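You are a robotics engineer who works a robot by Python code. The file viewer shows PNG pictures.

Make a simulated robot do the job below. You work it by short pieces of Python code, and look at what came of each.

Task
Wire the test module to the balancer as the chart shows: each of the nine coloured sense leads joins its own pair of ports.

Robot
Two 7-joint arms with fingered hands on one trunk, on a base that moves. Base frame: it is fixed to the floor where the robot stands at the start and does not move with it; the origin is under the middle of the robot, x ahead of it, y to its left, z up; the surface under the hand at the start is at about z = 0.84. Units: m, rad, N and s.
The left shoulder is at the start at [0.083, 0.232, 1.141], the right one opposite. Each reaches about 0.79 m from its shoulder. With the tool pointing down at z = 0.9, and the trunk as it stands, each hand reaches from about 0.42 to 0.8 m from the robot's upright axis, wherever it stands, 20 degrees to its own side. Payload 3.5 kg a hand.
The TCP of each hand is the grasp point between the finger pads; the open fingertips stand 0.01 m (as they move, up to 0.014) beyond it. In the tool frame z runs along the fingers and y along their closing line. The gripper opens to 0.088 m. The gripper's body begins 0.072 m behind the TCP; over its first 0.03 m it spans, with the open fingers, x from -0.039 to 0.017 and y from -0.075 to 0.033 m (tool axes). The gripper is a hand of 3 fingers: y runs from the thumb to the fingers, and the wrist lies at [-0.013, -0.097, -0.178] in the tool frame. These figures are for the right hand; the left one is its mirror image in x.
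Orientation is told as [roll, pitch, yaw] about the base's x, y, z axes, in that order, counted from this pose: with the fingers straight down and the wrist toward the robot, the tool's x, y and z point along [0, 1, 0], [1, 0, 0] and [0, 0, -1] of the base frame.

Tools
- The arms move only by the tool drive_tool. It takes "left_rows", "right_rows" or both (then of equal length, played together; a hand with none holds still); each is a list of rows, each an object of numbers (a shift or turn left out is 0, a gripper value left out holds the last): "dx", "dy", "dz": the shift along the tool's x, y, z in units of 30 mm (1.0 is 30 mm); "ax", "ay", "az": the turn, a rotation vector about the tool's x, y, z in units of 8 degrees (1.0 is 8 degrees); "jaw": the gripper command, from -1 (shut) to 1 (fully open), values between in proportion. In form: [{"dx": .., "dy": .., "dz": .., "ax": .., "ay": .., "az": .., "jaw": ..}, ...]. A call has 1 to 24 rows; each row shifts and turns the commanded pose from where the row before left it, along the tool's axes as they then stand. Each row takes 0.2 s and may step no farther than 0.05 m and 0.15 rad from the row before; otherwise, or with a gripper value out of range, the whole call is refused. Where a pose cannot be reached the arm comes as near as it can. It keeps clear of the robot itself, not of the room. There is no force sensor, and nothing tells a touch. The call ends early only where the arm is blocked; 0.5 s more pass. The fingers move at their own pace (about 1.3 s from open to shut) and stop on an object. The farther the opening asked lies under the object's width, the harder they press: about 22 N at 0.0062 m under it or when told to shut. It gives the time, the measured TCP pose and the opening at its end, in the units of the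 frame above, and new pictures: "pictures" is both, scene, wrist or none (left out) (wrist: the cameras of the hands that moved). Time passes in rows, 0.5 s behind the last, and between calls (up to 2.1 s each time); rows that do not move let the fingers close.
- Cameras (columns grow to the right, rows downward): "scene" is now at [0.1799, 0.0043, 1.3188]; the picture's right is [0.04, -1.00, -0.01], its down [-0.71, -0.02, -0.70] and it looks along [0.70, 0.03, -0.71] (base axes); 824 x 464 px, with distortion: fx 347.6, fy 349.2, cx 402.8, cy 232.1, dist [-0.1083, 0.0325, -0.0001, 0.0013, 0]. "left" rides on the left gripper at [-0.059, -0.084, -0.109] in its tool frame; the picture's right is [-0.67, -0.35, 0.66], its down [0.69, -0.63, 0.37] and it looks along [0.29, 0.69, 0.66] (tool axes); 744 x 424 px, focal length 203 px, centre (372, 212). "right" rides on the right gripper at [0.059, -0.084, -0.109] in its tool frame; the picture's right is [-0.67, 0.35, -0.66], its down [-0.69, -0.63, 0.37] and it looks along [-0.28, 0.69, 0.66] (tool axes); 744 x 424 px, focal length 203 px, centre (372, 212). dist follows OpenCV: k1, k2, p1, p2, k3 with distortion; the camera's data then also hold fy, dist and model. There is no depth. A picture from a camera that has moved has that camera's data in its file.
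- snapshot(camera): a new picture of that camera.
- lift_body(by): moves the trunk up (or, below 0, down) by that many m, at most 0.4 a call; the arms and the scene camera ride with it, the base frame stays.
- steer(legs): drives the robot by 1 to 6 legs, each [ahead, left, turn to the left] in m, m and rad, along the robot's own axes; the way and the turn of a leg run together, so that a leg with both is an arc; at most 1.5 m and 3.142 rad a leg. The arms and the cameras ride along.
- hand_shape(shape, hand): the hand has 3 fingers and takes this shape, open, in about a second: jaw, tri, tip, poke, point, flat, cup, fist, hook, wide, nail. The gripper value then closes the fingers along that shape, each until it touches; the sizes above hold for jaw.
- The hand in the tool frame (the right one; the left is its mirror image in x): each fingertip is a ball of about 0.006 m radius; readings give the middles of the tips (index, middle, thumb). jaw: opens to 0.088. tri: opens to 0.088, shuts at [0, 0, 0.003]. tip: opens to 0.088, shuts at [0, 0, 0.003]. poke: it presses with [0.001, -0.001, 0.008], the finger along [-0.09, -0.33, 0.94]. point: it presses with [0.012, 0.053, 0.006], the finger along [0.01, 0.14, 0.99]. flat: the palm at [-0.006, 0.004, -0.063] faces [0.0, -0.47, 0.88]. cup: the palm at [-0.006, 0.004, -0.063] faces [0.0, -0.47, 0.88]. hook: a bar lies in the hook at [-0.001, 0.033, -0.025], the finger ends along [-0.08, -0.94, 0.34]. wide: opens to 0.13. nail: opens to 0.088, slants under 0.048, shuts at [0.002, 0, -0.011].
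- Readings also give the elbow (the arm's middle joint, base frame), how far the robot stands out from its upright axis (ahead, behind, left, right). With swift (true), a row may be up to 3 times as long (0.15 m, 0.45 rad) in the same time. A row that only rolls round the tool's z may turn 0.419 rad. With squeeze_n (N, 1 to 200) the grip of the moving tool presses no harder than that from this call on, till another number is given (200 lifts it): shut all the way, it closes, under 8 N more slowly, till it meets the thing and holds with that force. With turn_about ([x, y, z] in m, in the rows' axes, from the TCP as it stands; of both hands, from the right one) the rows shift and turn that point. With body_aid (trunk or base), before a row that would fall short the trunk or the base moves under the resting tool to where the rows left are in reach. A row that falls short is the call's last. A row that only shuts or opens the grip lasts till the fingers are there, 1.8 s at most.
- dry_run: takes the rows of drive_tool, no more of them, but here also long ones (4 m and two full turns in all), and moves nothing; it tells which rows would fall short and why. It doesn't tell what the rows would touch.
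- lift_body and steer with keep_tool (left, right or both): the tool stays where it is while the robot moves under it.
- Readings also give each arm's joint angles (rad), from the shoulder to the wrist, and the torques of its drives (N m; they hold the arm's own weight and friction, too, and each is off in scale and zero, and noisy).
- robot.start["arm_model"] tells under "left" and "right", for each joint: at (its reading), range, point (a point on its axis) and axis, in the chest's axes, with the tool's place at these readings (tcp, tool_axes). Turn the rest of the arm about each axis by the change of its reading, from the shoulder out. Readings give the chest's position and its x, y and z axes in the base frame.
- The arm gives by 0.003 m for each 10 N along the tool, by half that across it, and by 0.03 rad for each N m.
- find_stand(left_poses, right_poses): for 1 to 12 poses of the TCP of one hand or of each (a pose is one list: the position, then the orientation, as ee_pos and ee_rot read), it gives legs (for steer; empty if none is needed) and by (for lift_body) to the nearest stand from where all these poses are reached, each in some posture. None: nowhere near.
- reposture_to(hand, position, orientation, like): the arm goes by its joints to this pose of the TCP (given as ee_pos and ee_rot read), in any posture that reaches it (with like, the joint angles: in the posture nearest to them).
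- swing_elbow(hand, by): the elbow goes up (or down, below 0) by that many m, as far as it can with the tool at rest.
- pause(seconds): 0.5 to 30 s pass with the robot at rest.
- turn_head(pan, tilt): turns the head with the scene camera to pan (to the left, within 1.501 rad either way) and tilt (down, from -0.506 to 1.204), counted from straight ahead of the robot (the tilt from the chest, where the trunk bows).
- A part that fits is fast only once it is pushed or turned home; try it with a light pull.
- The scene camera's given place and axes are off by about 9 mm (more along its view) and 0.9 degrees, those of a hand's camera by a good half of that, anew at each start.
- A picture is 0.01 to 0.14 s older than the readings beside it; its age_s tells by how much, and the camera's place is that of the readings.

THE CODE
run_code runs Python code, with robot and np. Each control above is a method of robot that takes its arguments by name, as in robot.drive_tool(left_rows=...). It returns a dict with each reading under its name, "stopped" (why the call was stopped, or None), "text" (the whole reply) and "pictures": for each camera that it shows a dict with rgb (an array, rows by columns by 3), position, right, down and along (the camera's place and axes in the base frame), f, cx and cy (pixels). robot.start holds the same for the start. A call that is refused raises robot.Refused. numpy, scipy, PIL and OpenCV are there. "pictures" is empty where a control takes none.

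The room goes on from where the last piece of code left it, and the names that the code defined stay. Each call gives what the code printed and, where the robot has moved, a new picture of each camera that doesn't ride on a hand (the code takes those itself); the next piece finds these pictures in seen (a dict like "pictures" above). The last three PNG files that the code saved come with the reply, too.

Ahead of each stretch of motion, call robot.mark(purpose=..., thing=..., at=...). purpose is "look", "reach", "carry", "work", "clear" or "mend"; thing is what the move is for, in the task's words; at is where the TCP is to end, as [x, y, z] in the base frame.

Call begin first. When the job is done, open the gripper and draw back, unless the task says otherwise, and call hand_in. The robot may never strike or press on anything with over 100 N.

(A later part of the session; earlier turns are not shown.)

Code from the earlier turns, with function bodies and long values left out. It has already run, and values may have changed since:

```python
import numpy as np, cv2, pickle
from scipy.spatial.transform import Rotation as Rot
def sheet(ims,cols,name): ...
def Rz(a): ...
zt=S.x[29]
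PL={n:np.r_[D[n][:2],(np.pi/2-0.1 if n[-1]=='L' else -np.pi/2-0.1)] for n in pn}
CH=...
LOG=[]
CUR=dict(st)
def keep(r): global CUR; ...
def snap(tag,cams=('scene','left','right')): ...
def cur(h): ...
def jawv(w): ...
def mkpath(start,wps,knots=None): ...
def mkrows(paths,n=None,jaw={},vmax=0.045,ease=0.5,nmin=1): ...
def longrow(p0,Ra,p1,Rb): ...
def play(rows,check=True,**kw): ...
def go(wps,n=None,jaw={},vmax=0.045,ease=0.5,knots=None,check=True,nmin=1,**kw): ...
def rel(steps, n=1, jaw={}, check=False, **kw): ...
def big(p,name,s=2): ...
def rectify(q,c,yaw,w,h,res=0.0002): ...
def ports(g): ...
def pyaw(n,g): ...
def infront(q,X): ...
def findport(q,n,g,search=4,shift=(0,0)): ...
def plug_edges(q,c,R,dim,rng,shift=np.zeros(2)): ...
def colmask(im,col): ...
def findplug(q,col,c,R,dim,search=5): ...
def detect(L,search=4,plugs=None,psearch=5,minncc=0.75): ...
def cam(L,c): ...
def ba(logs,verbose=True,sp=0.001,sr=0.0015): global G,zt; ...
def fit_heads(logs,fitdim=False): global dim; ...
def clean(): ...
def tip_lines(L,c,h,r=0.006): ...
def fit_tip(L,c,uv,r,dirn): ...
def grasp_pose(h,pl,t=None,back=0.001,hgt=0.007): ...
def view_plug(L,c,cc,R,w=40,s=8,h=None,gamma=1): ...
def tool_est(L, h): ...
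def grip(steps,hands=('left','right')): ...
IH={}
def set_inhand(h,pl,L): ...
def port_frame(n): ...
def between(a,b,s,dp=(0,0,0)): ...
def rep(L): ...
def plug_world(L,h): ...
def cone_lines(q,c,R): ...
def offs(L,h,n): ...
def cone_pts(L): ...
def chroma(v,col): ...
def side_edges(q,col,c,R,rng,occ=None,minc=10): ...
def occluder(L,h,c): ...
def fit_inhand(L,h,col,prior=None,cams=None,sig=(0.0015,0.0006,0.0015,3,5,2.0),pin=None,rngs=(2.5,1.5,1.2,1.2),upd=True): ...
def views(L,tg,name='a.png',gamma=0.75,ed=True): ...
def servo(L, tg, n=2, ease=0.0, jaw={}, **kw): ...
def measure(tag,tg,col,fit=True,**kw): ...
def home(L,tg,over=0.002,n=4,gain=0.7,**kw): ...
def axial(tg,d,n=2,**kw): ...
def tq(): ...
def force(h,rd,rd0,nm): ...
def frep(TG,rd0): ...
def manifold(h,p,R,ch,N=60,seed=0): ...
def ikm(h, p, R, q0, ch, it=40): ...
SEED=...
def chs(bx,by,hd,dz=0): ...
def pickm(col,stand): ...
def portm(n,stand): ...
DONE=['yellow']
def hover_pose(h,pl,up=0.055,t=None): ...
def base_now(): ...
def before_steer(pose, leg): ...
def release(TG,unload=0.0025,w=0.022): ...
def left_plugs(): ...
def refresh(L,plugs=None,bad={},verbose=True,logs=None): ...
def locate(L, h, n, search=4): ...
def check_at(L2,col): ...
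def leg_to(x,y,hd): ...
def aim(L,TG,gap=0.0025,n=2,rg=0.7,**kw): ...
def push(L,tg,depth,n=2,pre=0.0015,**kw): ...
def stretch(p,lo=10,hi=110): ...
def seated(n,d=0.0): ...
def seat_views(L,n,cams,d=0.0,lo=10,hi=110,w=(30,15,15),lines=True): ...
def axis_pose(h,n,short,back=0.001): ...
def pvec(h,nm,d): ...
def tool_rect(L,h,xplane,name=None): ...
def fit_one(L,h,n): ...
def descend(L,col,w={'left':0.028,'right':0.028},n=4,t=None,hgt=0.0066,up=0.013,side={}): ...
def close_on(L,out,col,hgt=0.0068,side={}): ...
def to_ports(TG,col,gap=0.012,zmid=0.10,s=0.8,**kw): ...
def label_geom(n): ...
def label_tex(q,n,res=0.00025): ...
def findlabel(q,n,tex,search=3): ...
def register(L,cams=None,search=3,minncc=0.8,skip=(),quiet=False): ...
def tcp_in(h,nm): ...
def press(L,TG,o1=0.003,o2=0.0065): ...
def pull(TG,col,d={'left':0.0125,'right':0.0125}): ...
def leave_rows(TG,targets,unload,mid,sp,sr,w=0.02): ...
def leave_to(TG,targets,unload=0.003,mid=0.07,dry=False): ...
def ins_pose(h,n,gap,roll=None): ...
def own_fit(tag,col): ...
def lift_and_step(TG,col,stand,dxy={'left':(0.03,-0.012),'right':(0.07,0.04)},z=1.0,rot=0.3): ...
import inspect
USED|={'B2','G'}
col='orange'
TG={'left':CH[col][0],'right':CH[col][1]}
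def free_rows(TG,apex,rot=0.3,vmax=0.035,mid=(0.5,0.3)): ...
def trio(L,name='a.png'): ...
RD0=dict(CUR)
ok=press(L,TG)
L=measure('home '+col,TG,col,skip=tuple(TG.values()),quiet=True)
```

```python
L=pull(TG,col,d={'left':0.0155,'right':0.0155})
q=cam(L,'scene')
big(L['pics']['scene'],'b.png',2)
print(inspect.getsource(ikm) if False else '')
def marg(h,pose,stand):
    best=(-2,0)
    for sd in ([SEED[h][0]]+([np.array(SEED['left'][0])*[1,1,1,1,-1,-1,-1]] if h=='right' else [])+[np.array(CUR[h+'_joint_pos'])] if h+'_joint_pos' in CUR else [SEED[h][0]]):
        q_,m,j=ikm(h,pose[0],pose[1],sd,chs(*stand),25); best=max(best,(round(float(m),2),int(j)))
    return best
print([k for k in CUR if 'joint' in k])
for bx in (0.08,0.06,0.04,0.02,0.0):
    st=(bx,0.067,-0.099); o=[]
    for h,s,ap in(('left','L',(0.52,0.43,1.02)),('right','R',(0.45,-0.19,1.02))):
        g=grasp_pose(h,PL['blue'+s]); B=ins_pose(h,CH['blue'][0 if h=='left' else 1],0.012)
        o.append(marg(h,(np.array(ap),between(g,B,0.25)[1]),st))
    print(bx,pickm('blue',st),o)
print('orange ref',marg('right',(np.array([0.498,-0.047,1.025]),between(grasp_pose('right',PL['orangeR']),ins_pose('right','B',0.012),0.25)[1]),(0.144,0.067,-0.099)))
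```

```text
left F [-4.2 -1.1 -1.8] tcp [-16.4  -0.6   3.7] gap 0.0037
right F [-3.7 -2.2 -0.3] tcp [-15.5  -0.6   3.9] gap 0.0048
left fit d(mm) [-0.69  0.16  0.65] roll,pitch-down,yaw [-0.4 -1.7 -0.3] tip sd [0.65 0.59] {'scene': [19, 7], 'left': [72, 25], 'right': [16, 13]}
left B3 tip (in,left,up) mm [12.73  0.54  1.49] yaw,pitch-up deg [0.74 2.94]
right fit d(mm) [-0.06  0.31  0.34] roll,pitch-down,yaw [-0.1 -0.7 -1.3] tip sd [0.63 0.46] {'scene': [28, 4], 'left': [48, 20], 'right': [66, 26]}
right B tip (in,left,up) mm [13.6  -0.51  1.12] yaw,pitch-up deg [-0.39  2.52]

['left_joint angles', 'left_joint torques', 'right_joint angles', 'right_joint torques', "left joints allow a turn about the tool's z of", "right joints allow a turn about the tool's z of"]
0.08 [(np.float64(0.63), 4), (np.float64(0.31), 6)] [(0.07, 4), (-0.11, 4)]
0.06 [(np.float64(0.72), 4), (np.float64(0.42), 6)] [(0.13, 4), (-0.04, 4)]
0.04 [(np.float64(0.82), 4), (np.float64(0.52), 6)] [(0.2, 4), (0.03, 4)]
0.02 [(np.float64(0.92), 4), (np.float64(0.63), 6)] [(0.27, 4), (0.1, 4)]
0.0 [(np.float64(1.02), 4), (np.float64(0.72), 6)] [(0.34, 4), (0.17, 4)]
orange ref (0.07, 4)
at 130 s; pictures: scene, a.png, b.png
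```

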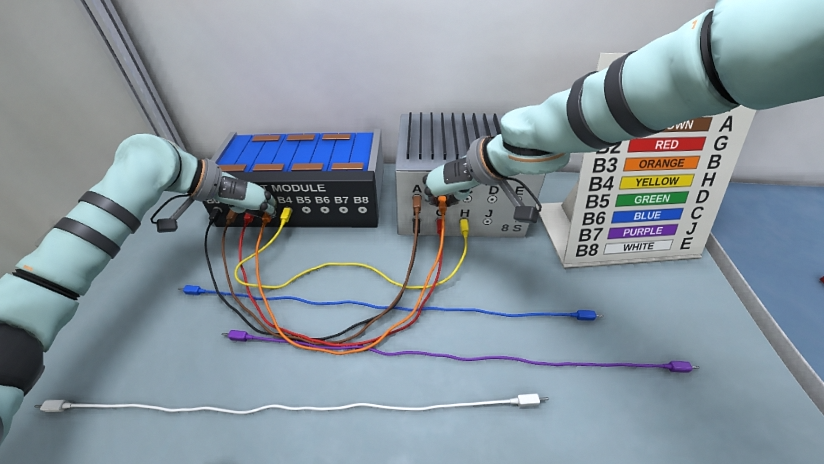

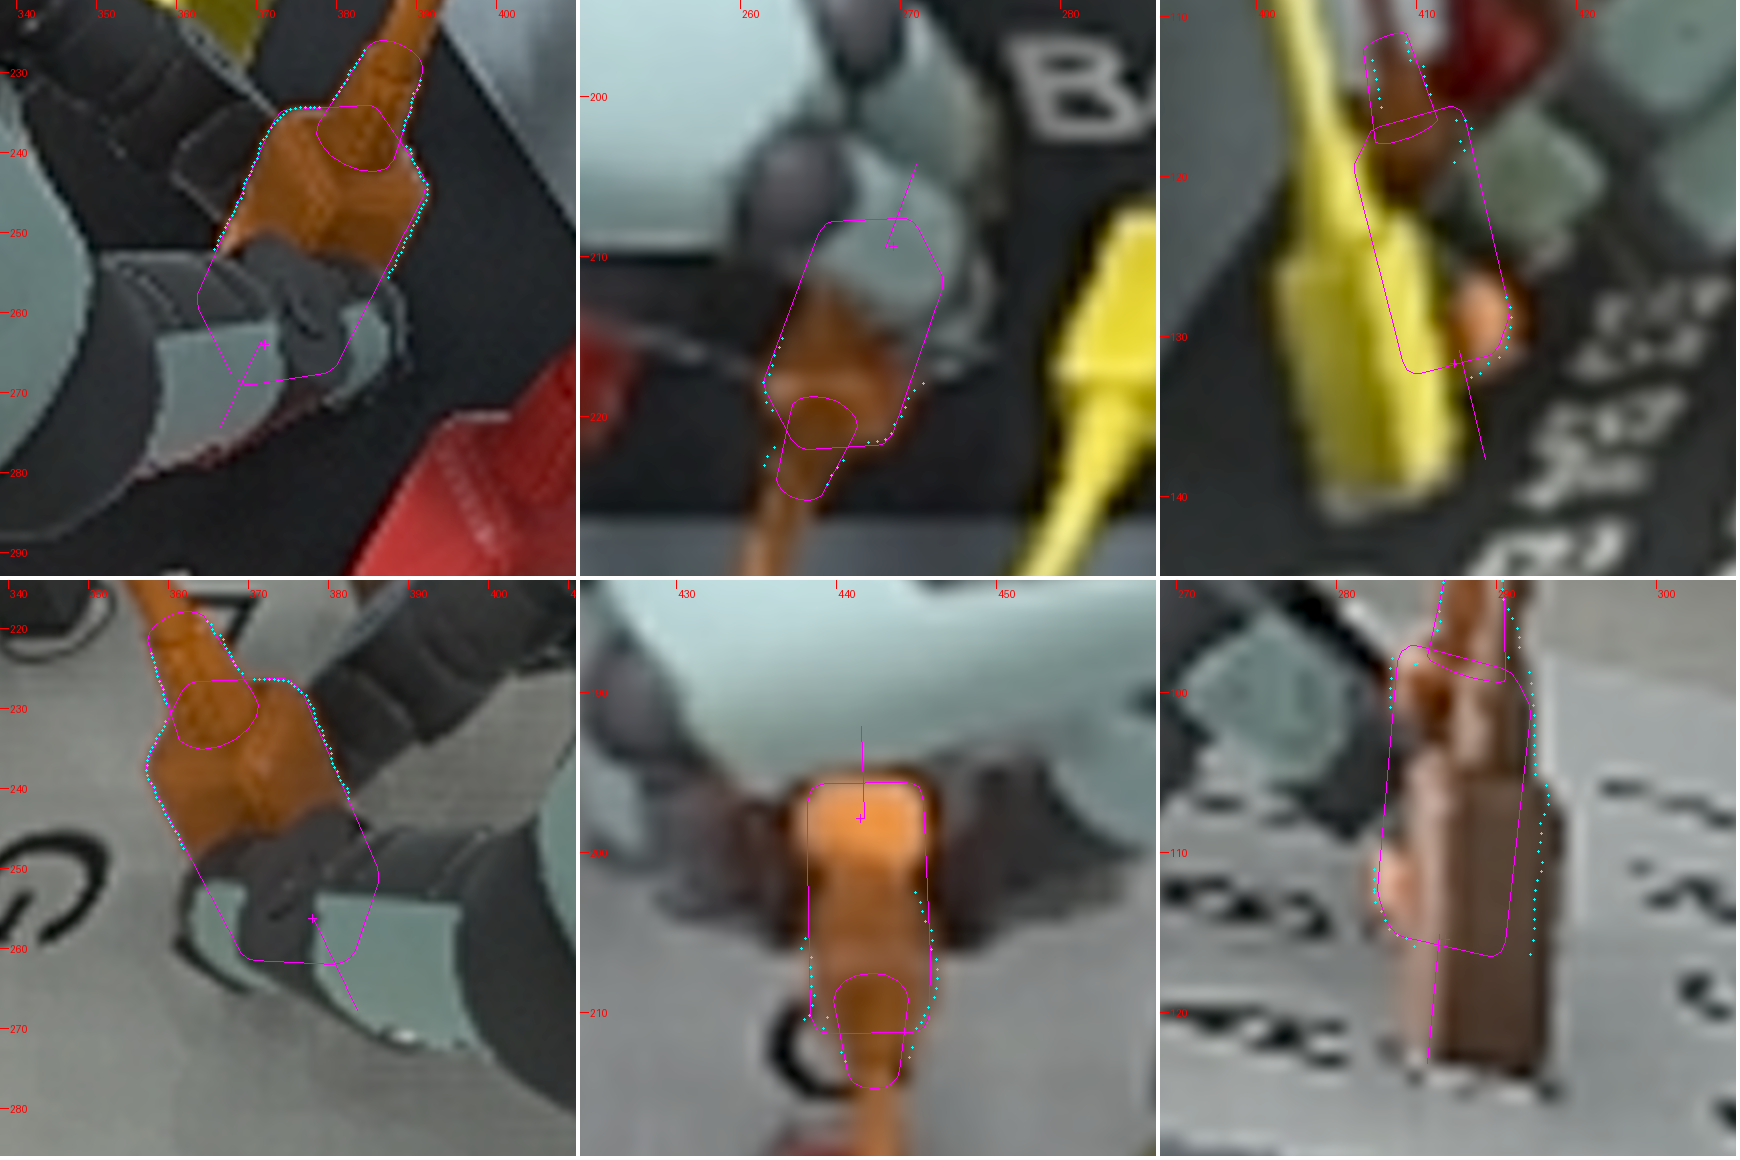

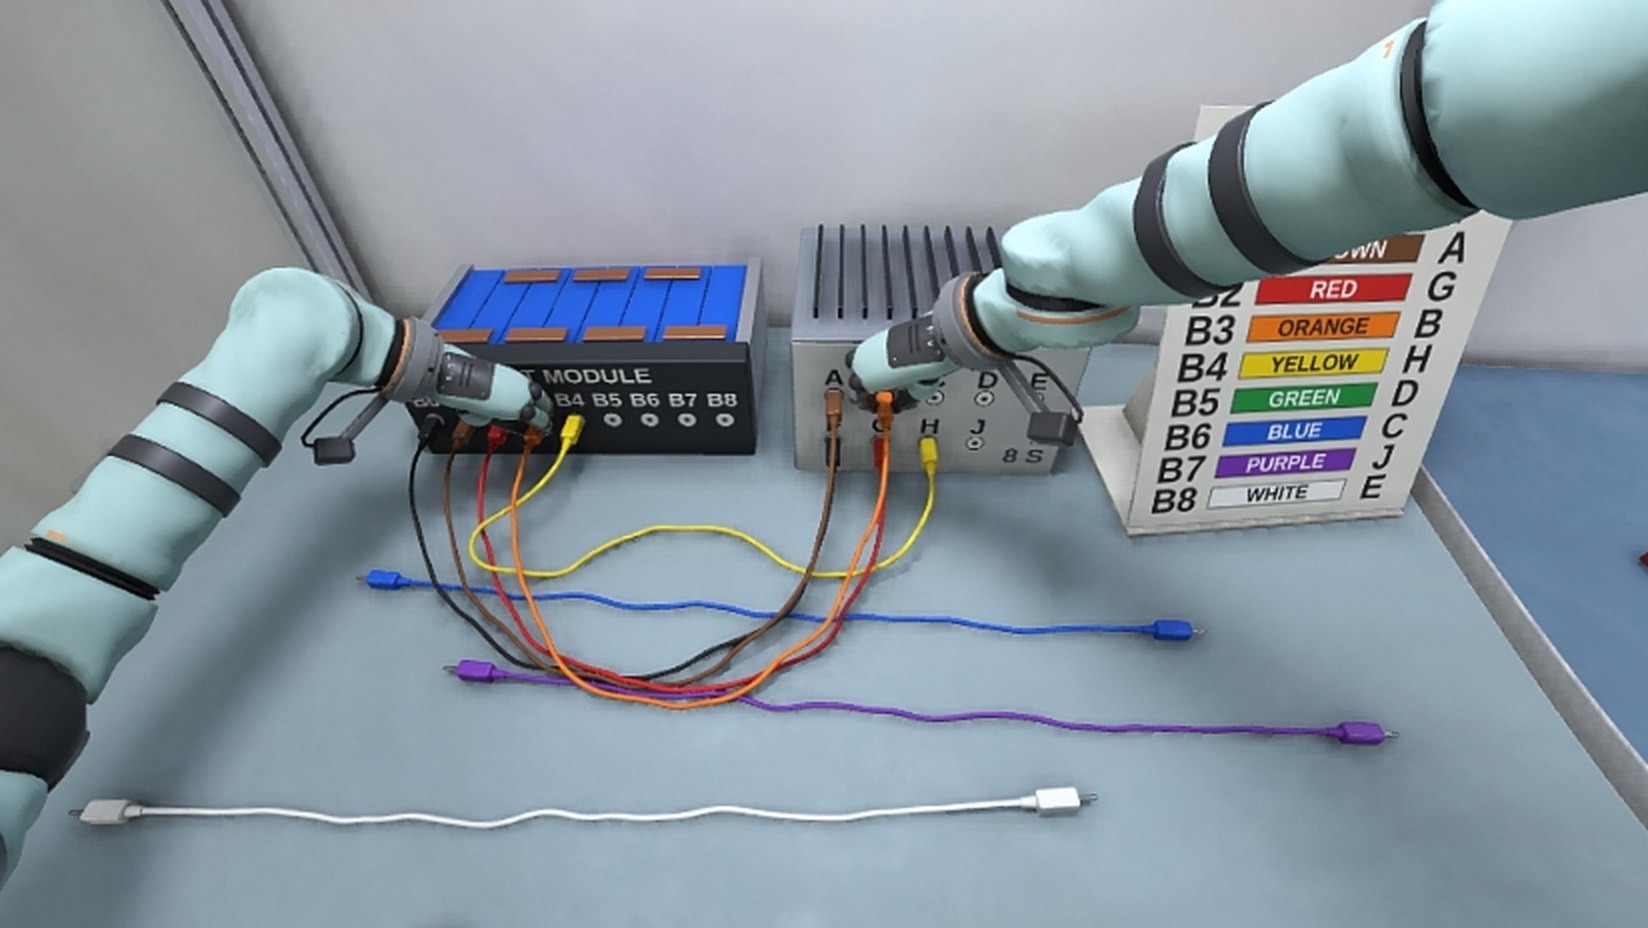

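```python
USED|={'B3','B'}; DONE.append('orange')
col='blue'
st=tuple(base_now())
for h,s,aps in(('left','L',[(0.65,0.41,1.0),(0.63,0.42,1.0)]),('right','R',[(0.57,-0.21,1.0),(0.56,-0.20,1.0),(0.58,-0.2,1.0)])):
    g=grasp_pose(h,PL['blue'+s]); B=ins_pose(h,CH['blue'][0 if h=='left' else 1],0.012)
    print(h,[marg(h,(np.array(ap),between(g,B,0.25)[1]),st) for ap in aps])
T={h:hover_pose(h,PL[col+s],0.06) for h,s in(('left','L'),('right','R'))}
leave_to(TG,T,dry=True)
rows=leave_rows(TG,T,0.003,0.07,{'left':0.45,'right':0.45},{'left':0.45,'right':0.45})
def trace(rows,h):
    p,R=cur(h); out=[]
    for r in rows[h+'_rows']:
        p=p+R@np.array([r.get(k,0) for k in('dx','dy','dz')])*0.03; R=R@Rot.from_rotvec(np.array([r.get(k,0) for k in('ax','ay','az')])*np.radians(8)).as_matrix(); out.append((p,R))
    return out
def parts(h,p,R):
    s=1 if h=='right' else -1
    return {'tcp':p,'cam':p+R@[0.059*s,-0.084,-0.109],'wrist':p+R@[-0.013*s,-0.097,-0.178]}
for h in TG:
    for p,R in trace(rows,h)[::2]: print(h,{k:np.round(v,3).tolist() for k,v in parts(h,p,R).items()})
```

```text
left [(0.25, 4), (0.19, 4)]
right [(0.07, 4), (0.04, 4), (0.11, 4)]
0.45 0.45 19 every row is in reach
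left {'tcp': [0.81, 0.285, 0.892], 'cam': [0.717, 0.381, 0.96], 'wrist': [0.75, 0.391, 1.055]}
left {'tcp': [0.806, 0.285, 0.905], 'cam': [0.713, 0.381, 0.973], 'wrist': [0.746, 0.391, 1.068]}
left {'tcp': [0.795, 0.287, 0.937], 'cam': [0.702, 0.382, 1.005], 'wrist': [0.735, 0.392, 1.099]}
left {'tcp': [0.78, 0.293, 0.956], 'cam': [0.673, 0.373, 1.024], 'wrist': [0.703, 0.388, 1.118]}
left {'tcp': [0.763, 0.313, 0.971], 'cam': [0.639, 0.364, 1.038], 'wrist': [0.664, 0.385, 1.133]}
left {'tcp': [0.744, 0.337, 0.978], 'cam': [0.611, 0.354, 1.045], 'wrist': [0.63, 0.38, 1.14]}
left {'tcp': [0.725, 0.356, 0.971], 'cam': [0.592, 0.337, 1.038], 'wrist': [0.603, 0.367, 1.134]}
left {'tcp': [0.707, 0.374, 0.954], 'cam': [0.583, 0.323, 1.02], 'wrist': [0.586, 0.354, 1.115]}
left {'tcp': [0.692, 0.39, 0.931], 'cam': [0.581, 0.314, 0.996], 'wrist': [0.577, 0.345, 1.092]}
left {'tcp': [0.681, 0.401, 0.911], 'cam': [0.582, 0.31, 0.976], 'wrist': [0.574, 0.339, 1.071]}
right {'tcp': [0.761, -0.028, 0.938], 'cam': [0.649, -0.098, 1.008], 'wrist': [0.679, -0.115, 1.103]}
right {'tcp': [0.758, -0.027, 0.952], 'cam': [0.646, -0.097, 1.021], 'wrist': [0.676, -0.114, 1.116]}
right {'tcp': [0.747, -0.025, 0.983], 'cam': [0.635, -0.096, 1.053], 'wrist': [0.665, -0.113, 1.147]}
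right {'tcp': [0.729, -0.034, 1.002], 'cam': [0.606, -0.085, 1.071], 'wrist': [0.633, -0.106, 1.166]}
right {'tcp': [0.703, -0.071, 1.017], 'cam': [0.572, -0.087, 1.086], 'wrist': [0.592, -0.114, 1.181]}
right {'tcp': [0.675, -0.114, 1.024], 'cam': [0.544, -0.095, 1.092], 'wrist': [0.555, -0.125, 1.187]}
right {'tcp': [0.648, -0.15, 1.013], 'cam': [0.527, -0.094, 1.08], 'wrist': [0.529, -0.125, 1.175]}
right {'tcp': [0.624, -0.183, 0.981], 'cam': [0.52, -0.097, 1.047], 'wrist': [0.514, -0.127, 1.143]}
right {'tcp': [0.602, -0.211, 0.943], 'cam': [0.52, -0.104, 1.008], 'wrist': [0.507, -0.132, 1.104]}
right {'tcp': [0.587, -0.231, 0.911], 'cam': [0.522, -0.113, 0.976], 'wrist': [0.505, -0.138, 1.071]}
at 130 s; pictures: scene
```

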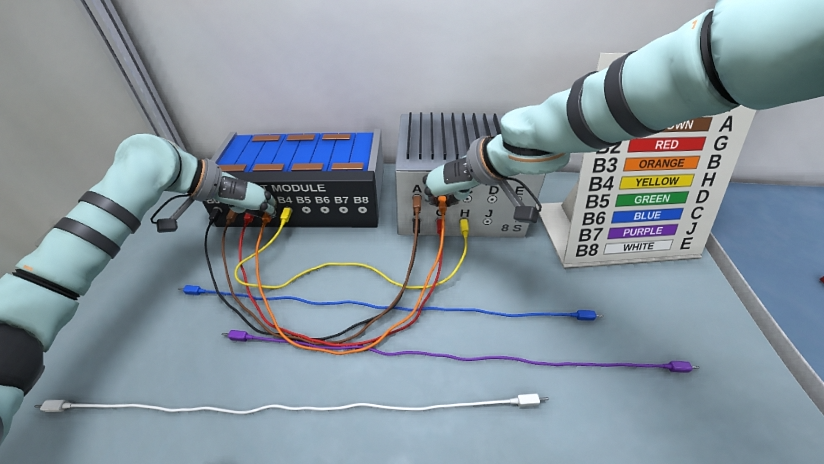

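```python
robot.mark(purpose='clear',thing='let go of the orange plugs and go over to the blue sense lead',at=[float(v) for v in T['left'][0]])
leave_to(TG,T)
def hover_fit(col):
    pics=snap('hover '+col); L=LOG[-1]; register(L,search=6)
    for h,s in(('left','L'),('right','R')):
        n=col+s; v=fit_one(L,h,n); PL[n]=np.r_[v[:2],(v[2]+PL[n][2])/2]
    sheet([view_plug(L,h,np.r_[PL[col+s][:2],zt+0.006],Rz(PL[col+s][2]),70,6,h,0.7) for h,s in(('left','L'),('right','R'))],2,'a.png'); return L
L=hover_fit(col)
```

```text
0.45 0.45 19 every row is in reach
left err [0.  0.2 0.6]
right err [-1.  -0.8  0.2]
 reg scene [-0.1 -0.1  0.9  0.1  0.1 -0.2] B5:0.0 B6:0.0 B7:0.1 B8:0.0 C:0.0 D:0.0 E:0.1 J:0.1 | B0:0.1 B1:0.0 B2:0.0 B3:0.1 B4:0.2 B5:0.0 B6:0.1 B7:0.0 B8:0.3 A:0.1 B:0.0 C:0.1 D:0.0 E:0.0 H:0.1 J:0.0
 reg left [-0.4 -0.8 -0.4  0.4 -0.2  0.1]  | B0:0.1 B1:0.1 B2:0.1 B3:0.1 B4:0.1
 reg right [-0.7 -0.9 -0.5  0.3 -0.1 -0.3] E:0.0 | E:0.1
blueL was [0.6788 0.4038] 81.2 now [0.6784 0.4044] 81.4
blueR was [ 0.5838 -0.2328] -99.6 now [ 0.5839 -0.2328] -98.6
at 135 s; pictures: scene, a.png
```

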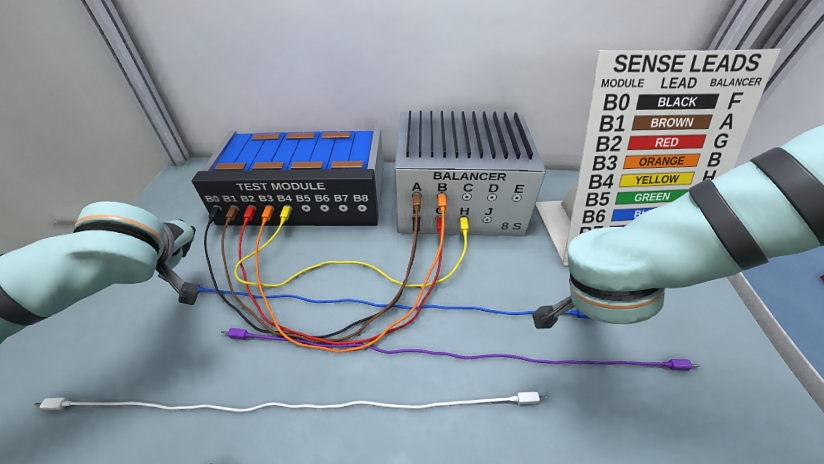

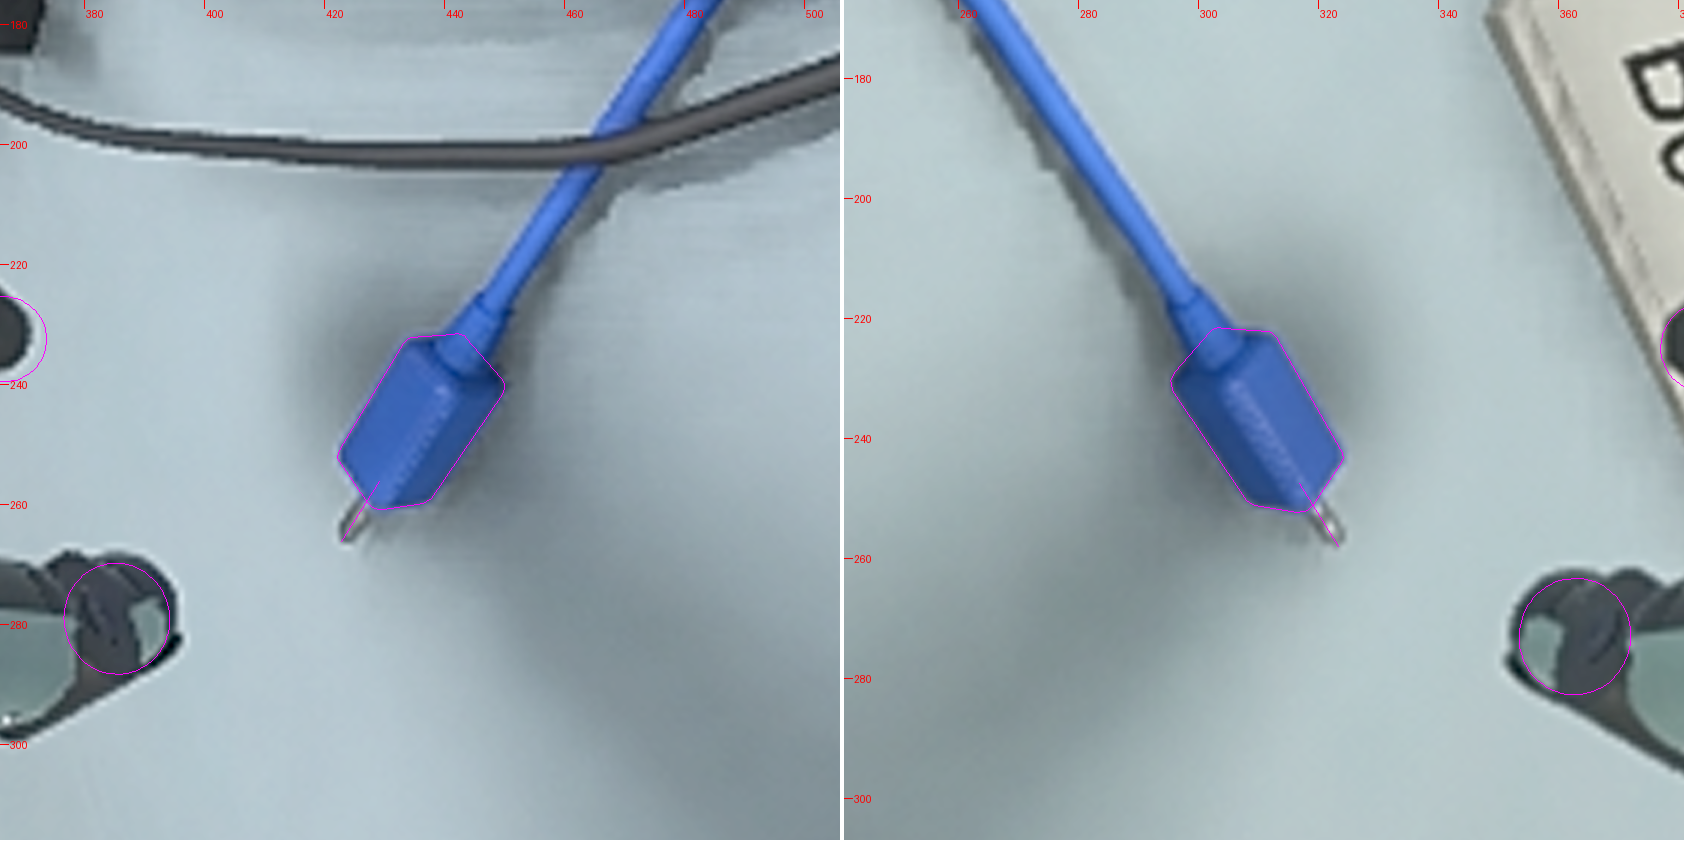

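```python
L,out=descend(L,col,n=5)
```

```text
left pinch in plug frame mm [-0.6  1.3 19.1] shift (array([ 0.3, -0.7]), np.float32(0.99), np.float64(0.15)) reg [-0.5 -0.3 -0.1  0.2 -0.1 -0.1] []
right pinch in plug frame mm [-0.9  0.6 21.2] shift (array([-0.6,  1. ]), np.float32(0.98), np.float64(0.1)) reg [-1.6 -0.2  0.7 -0.1 -0.5 -0.4] ['E']
at 136 s; pictures: scene, a.png
```

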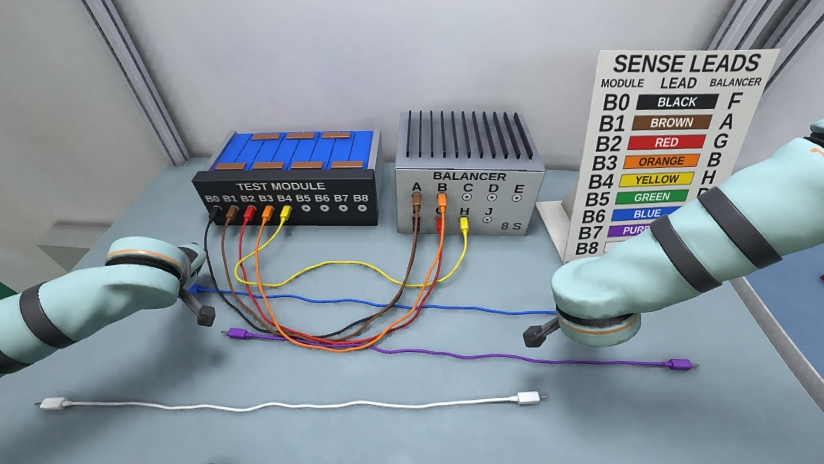

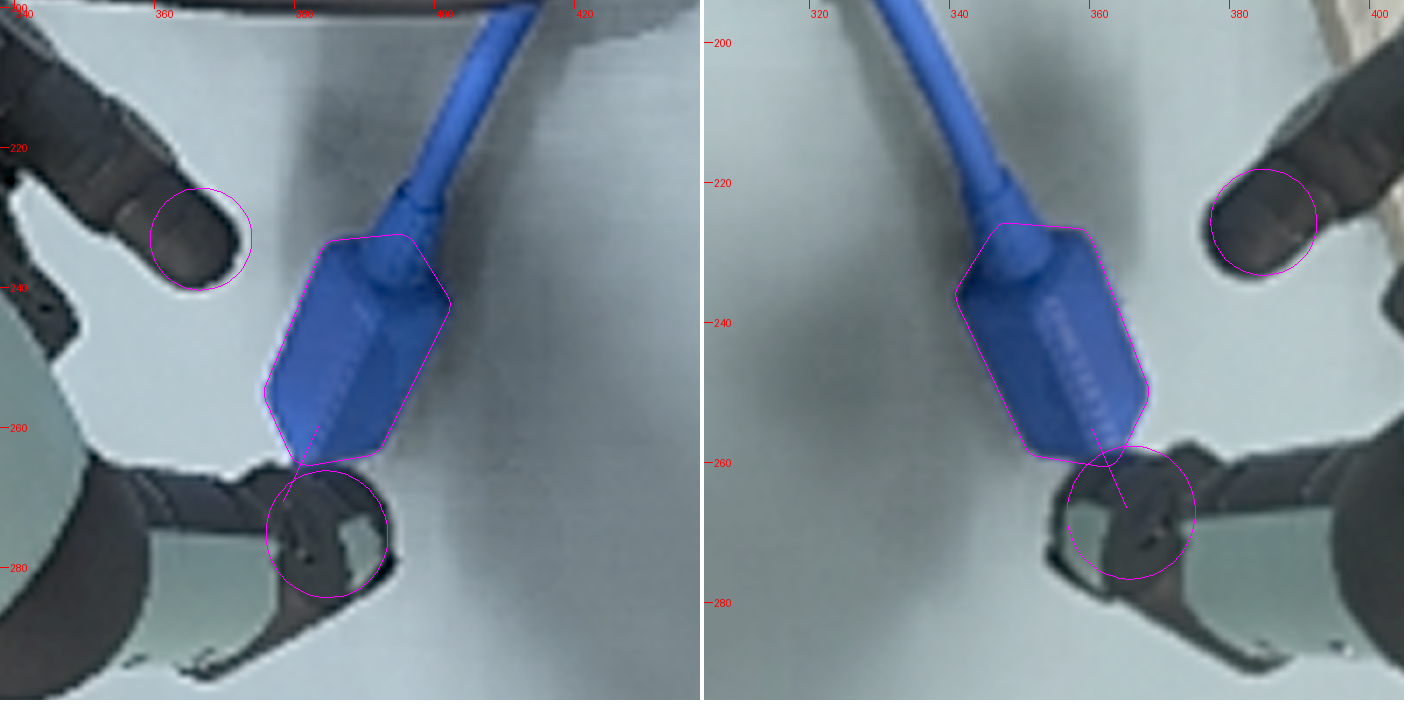

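```python
L=close_on(L,out,col)
TG={'left':CH[col][0],'right':CH[col][1]}; print(TG)
rows=free_rows(TG,{'left':(0.625,0.425,0.985),'right':(0.568,-0.195,0.985)},0.22,vmax=0.03); print(len(rows['left_rows']),robot.dry_run(**rows)['text'].split('\n')[0][:200])
```

```text
gaps 0.0068 0.0059 [[-0.0004, 0.0091, 0.0037], [-0.0007, -0.0098, 0.0018]] [[0.0004, 0.009, 0.004], [-0.0014, -0.0101, 0.0015]]
{'left': 'B6', 'right': 'C'}
dist [0.639 0.636 0.633 0.632 0.632 0.631 0.63  0.628 0.627 0.625 0.623]
7 every row is in reach
at 139 s; pictures: scene, a.png
```

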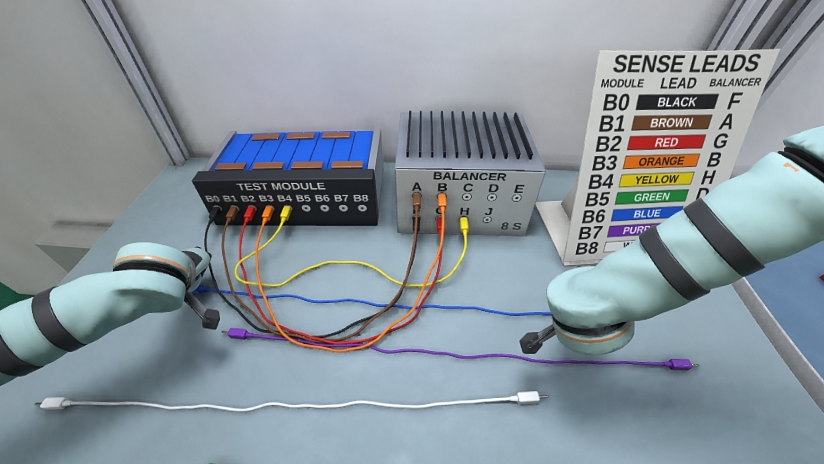

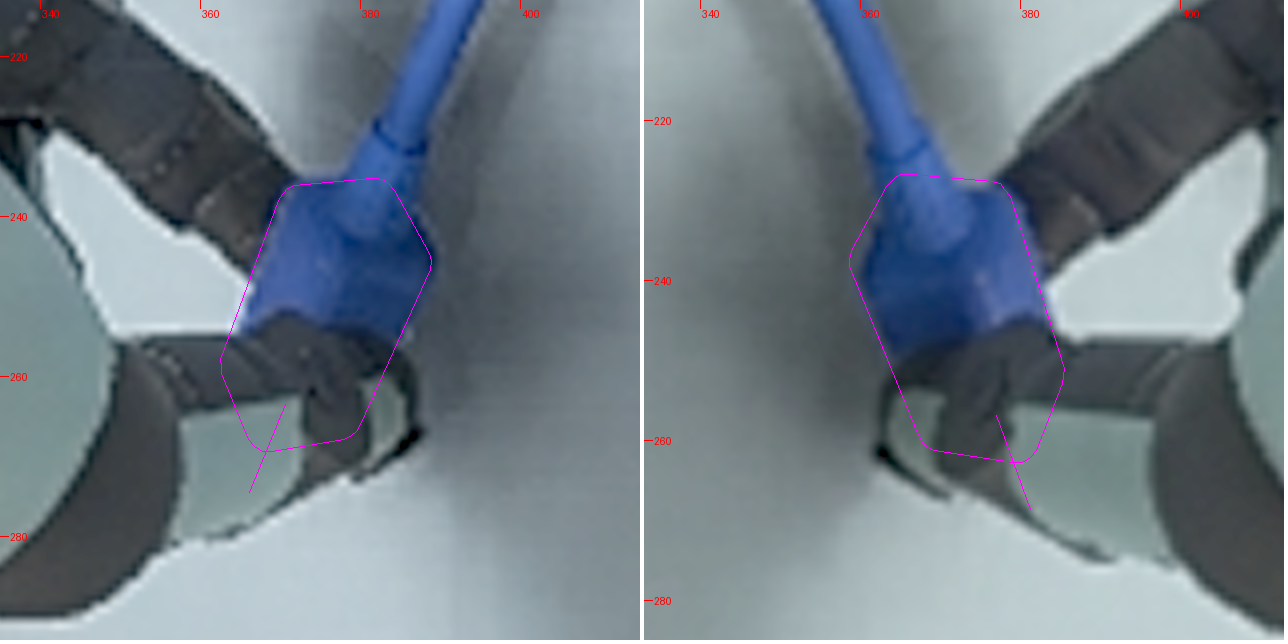

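```python
robot.mark(purpose='carry',thing='blue sense lead out from under the other leads and to B6 and C',at=[float(v) for v in ins_pose('left',TG['left'],0.012)[0]])
play(rows); snap('lift blue'); trio(LOG[-1]); print(CUR['left_finger_gap'],CUR['right_finger_gap'])
```

```text
0.007 0.0071
at 142 s; pictures: scene, a.png
```

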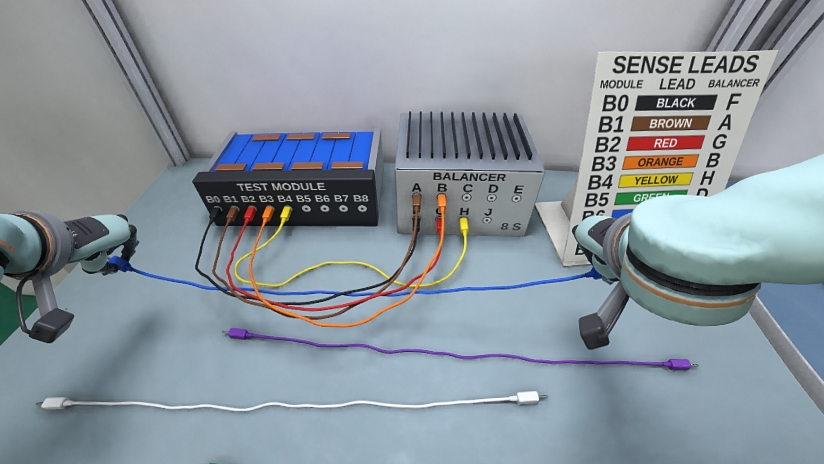

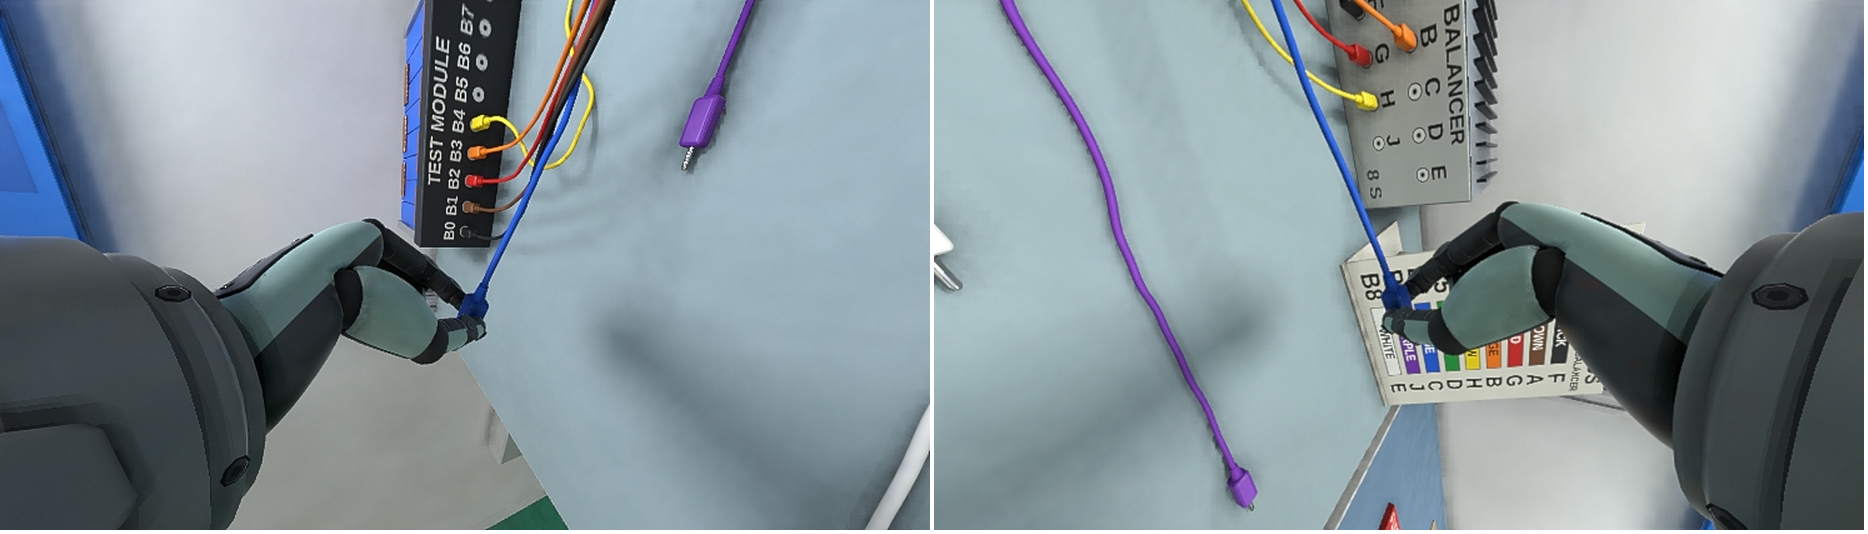

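```python
keep(robot.steer(legs=[[-0.105,0,0]])); print(base_now()); L=own_fit('carry '+col,col); trio(L)
```

```text
[ 0.0439  0.0811 -0.0981]
left fit d(mm) [-2.03  0.52 -0.05] roll,pitch-down,yaw [-0.1 -0.7 -0.1] tip sd [0.76 0.61] {'left': [71, 21]}
right fit d(mm) [-1.31 -1.13  0.01] roll,pitch-down,yaw [ 0.1 -0.4  0.4] tip sd [0.8  0.61] {'right': [74, 24]}
at 145 s; pictures: scene, a.png
```

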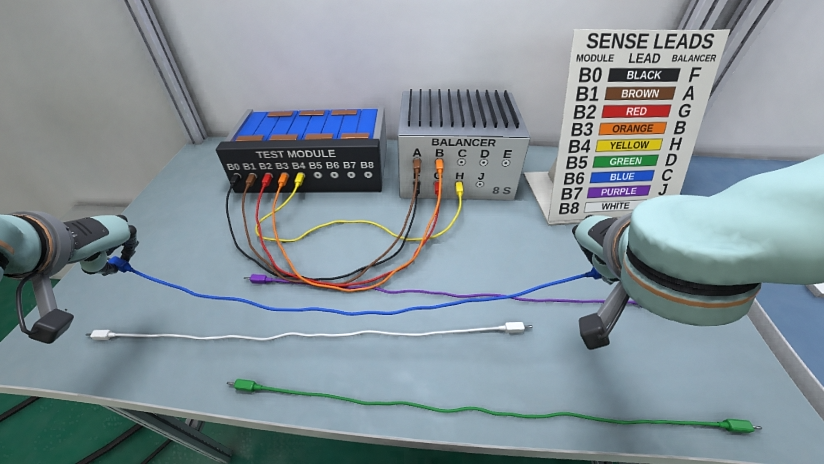

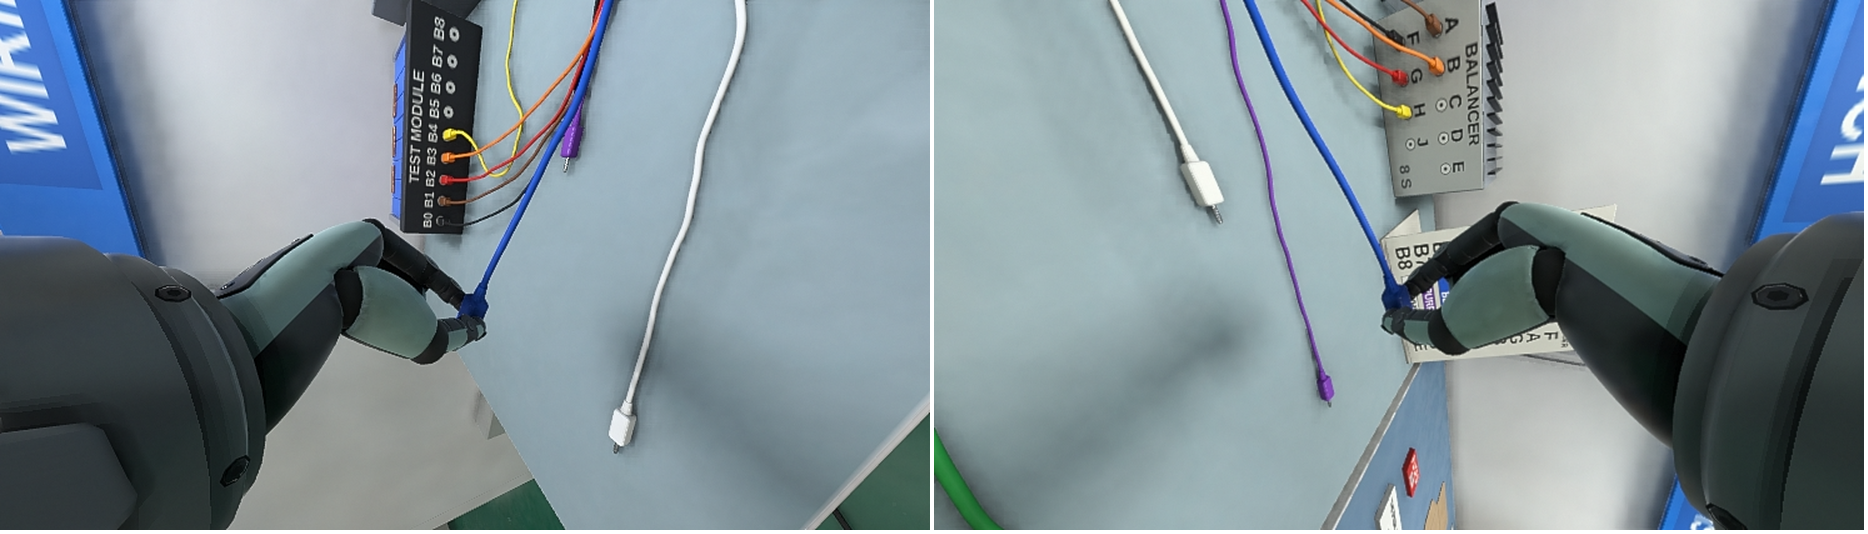

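```python
def insm(pl,pr,stand):
    return [min(marg(h,ins_pose(h,n,g),stand) for g in(0.012,-0.02)) for h,n in(('left',pl),('right',pr))]
for pl,pr in(('B3','B'),('B6','C'),('B7','J'),('B8','E'),('B5','D')):
    print(pl,pr)
    for y in (0.07,0.03,-0.01):
        print('  y',y,[(x,insm(pl,pr,(x,y,-0.099))) for x in (0.10,0.12,0.14)])
```

```text
B3 B
  y 0.07 [(0.1, [(0.55, 5), (0.16, 3)]), (0.12, [(0.56, 5), (0.17, 3)]), (0.14, [(0.57, 5), (0.17, 3)])]
  y 0.03 [(0.1, [(0.51, 5), (0.16, 3)]), (0.12, [(0.51, 5), (0.17, 3)]), (0.14, [(0.51, 5), (0.18, 3)])]
  y -0.01 [(0.1, [(0.46, 5), (-1.18, 7)]), (0.12, [(0.45, 5), (0.16, 3)]), (0.14, [(0.45, 5), (0.17, 3)])]
B6 C
  y 0.07 [(0.1, [(0.72, 5), (0.16, 3)]), (0.12, [(0.76, 5), (0.16, 3)]), (0.14, [(0.8, 5), (0.17, 3)])]
  y 0.03 [(0.1, [(0.65, 5), (0.16, 3)]), (0.12, [(0.68, 5), (0.17, 3)]), (0.14, [(0.71, 5), (0.18, 3)])]
  y -0.01 [(0.1, [(0.59, 5), (0.16, 3)]), (0.12, [(0.61, 5), (0.17, 3)]), (0.14, [(0.63, 5), (0.18, 3)])]
B7 J
  y 0.07 [(0.1, [(0.78, 5), (0.2, 3)]), (0.12, [(0.83, 5), (0.21, 3)]), (0.14, [(0.88, 5), (0.22, 3)])]
  y 0.03 [(0.1, [(0.71, 5), (0.2, 3)]), (0.12, [(0.75, 5), (0.21, 3)]), (0.14, [(0.8, 5), (0.24, 3)])]
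  y -0.01 [(0.1, [(0.65, 5), (0.2, 3)]), (0.12, [(0.67, 5), (0.22, 3)]), (0.14, [(0.7, 5), (0.25, 3)])]
B8 E
  y 0.07 [(0.1, [(0.84, 5), (0.14, 3)]), (0.12, [(0.89, 5), (0.13, 3)]), (0.14, [(0.97, 5), (0.12, 3)])]
  y 0.03 [(0.1, [(0.78, 5), (0.15, 3)]), (0.12, [(0.83, 5), (0.15, 3)]), (0.14, [(0.88, 5), (0.15, 3)])]
  y -0.01 [(0.1, [(0.71, 5), (0.16, 3)]), (0.12, [(0.75, 5), (0.16, 3)]), (0.14, [(0.79, 5), (0.17, 3)])]
B5 D
  y 0.07 [(0.1, [(0.65, 5), (0.15, 3)]), (0.12, [(0.68, 5), (0.15, 3)]), (0.14, [(0.72, 5), (0.15, 3)])]
  y 0.03 [(0.1, [(0.6, 5), (0.16, 3)]), (0.12, [(0.61, 5), (0.16, 3)]), (0.14, [(0.63, 5), (0.17, 3)])]
  y -0.01 [(0.1, [(0.54, 5), (0.16, 3)]), (0.12, [(0.55, 5), (0.17, 3)]), (0.14, [(0.56, 5), (0.18, 3)])]
at 145 s; pictures: none, as the robot has not moved
```

```python
leg=leg_to(0.138,0.06,-0.098); leg[2]=0.0; keep(robot.steer(legs=[leg])); print(base_now())
L=to_ports(TG,col,zmid=0.08,s=0.85)
```

```text
[ 0.1325  0.0551 -0.0947]
left rows 15 err mm [-3.2  0.7  0.5] deg [-0.15  0.12  0.21] gap 0.0071
right rows 15 err mm [-0.5  0.6 -1.8] deg [-0.03 -0.11 -0.02] gap 0.0074
 reg scene [-0.  -0.   0.1  0.1 -0.   0.1] B7:0.0 B8:0.0 J:0.0 | B7:0.3 B8:0.2 A:0.1 B:0.1
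 reg left [ 0.1  0.5 -0.7  0.3  0.8  1.6] B5:0.1 B6:0.5 B7:0.7 D:0.0 | B5:0.4 A:0.1 B:0.1 C:0.1 D:0.2 E:0.1 F:0.0 G:0.0 H:0.0 J:0.1
 reg right [-0.5  1.2  0.8 -1.1  0.1  0.2] B5:0.0 B6:0.1 B7:0.8 B8:0.3 C:0.1 D:0.0 J:0.1 | B4:0.1 B5:0.1 B6:0.1 B7:0.1 B8:0.2 D:0.1 F:0.4 H:0.2 J:0.1
left fit d(mm) [ 1.57 -0.35 -0.11] roll,pitch-down,yaw [ 0.8 -4.5  0.8] tip sd [0.55 0.44] {'scene': [17, 5], 'left': [72, 24], 'right': [44, 15]}
left B6 tip (in,left,up) mm [-13.86   1.34   2.58] yaw,pitch-up deg [0.9  4.42]
right fit d(mm) [ 0.35 -0.2   1.04] roll,pitch-down,yaw [ 1.3 -4.3 -2. ] tip sd [0.62 0.44] {'scene': [18, 5], 'left': [23, 19], 'right': [76, 27]}
right C tip (in,left,up) mm [-10.95  -1.15   0.64] yaw,pitch-up deg [-2.16  4.44]
at 152 s; pictures: scene, a.png
```

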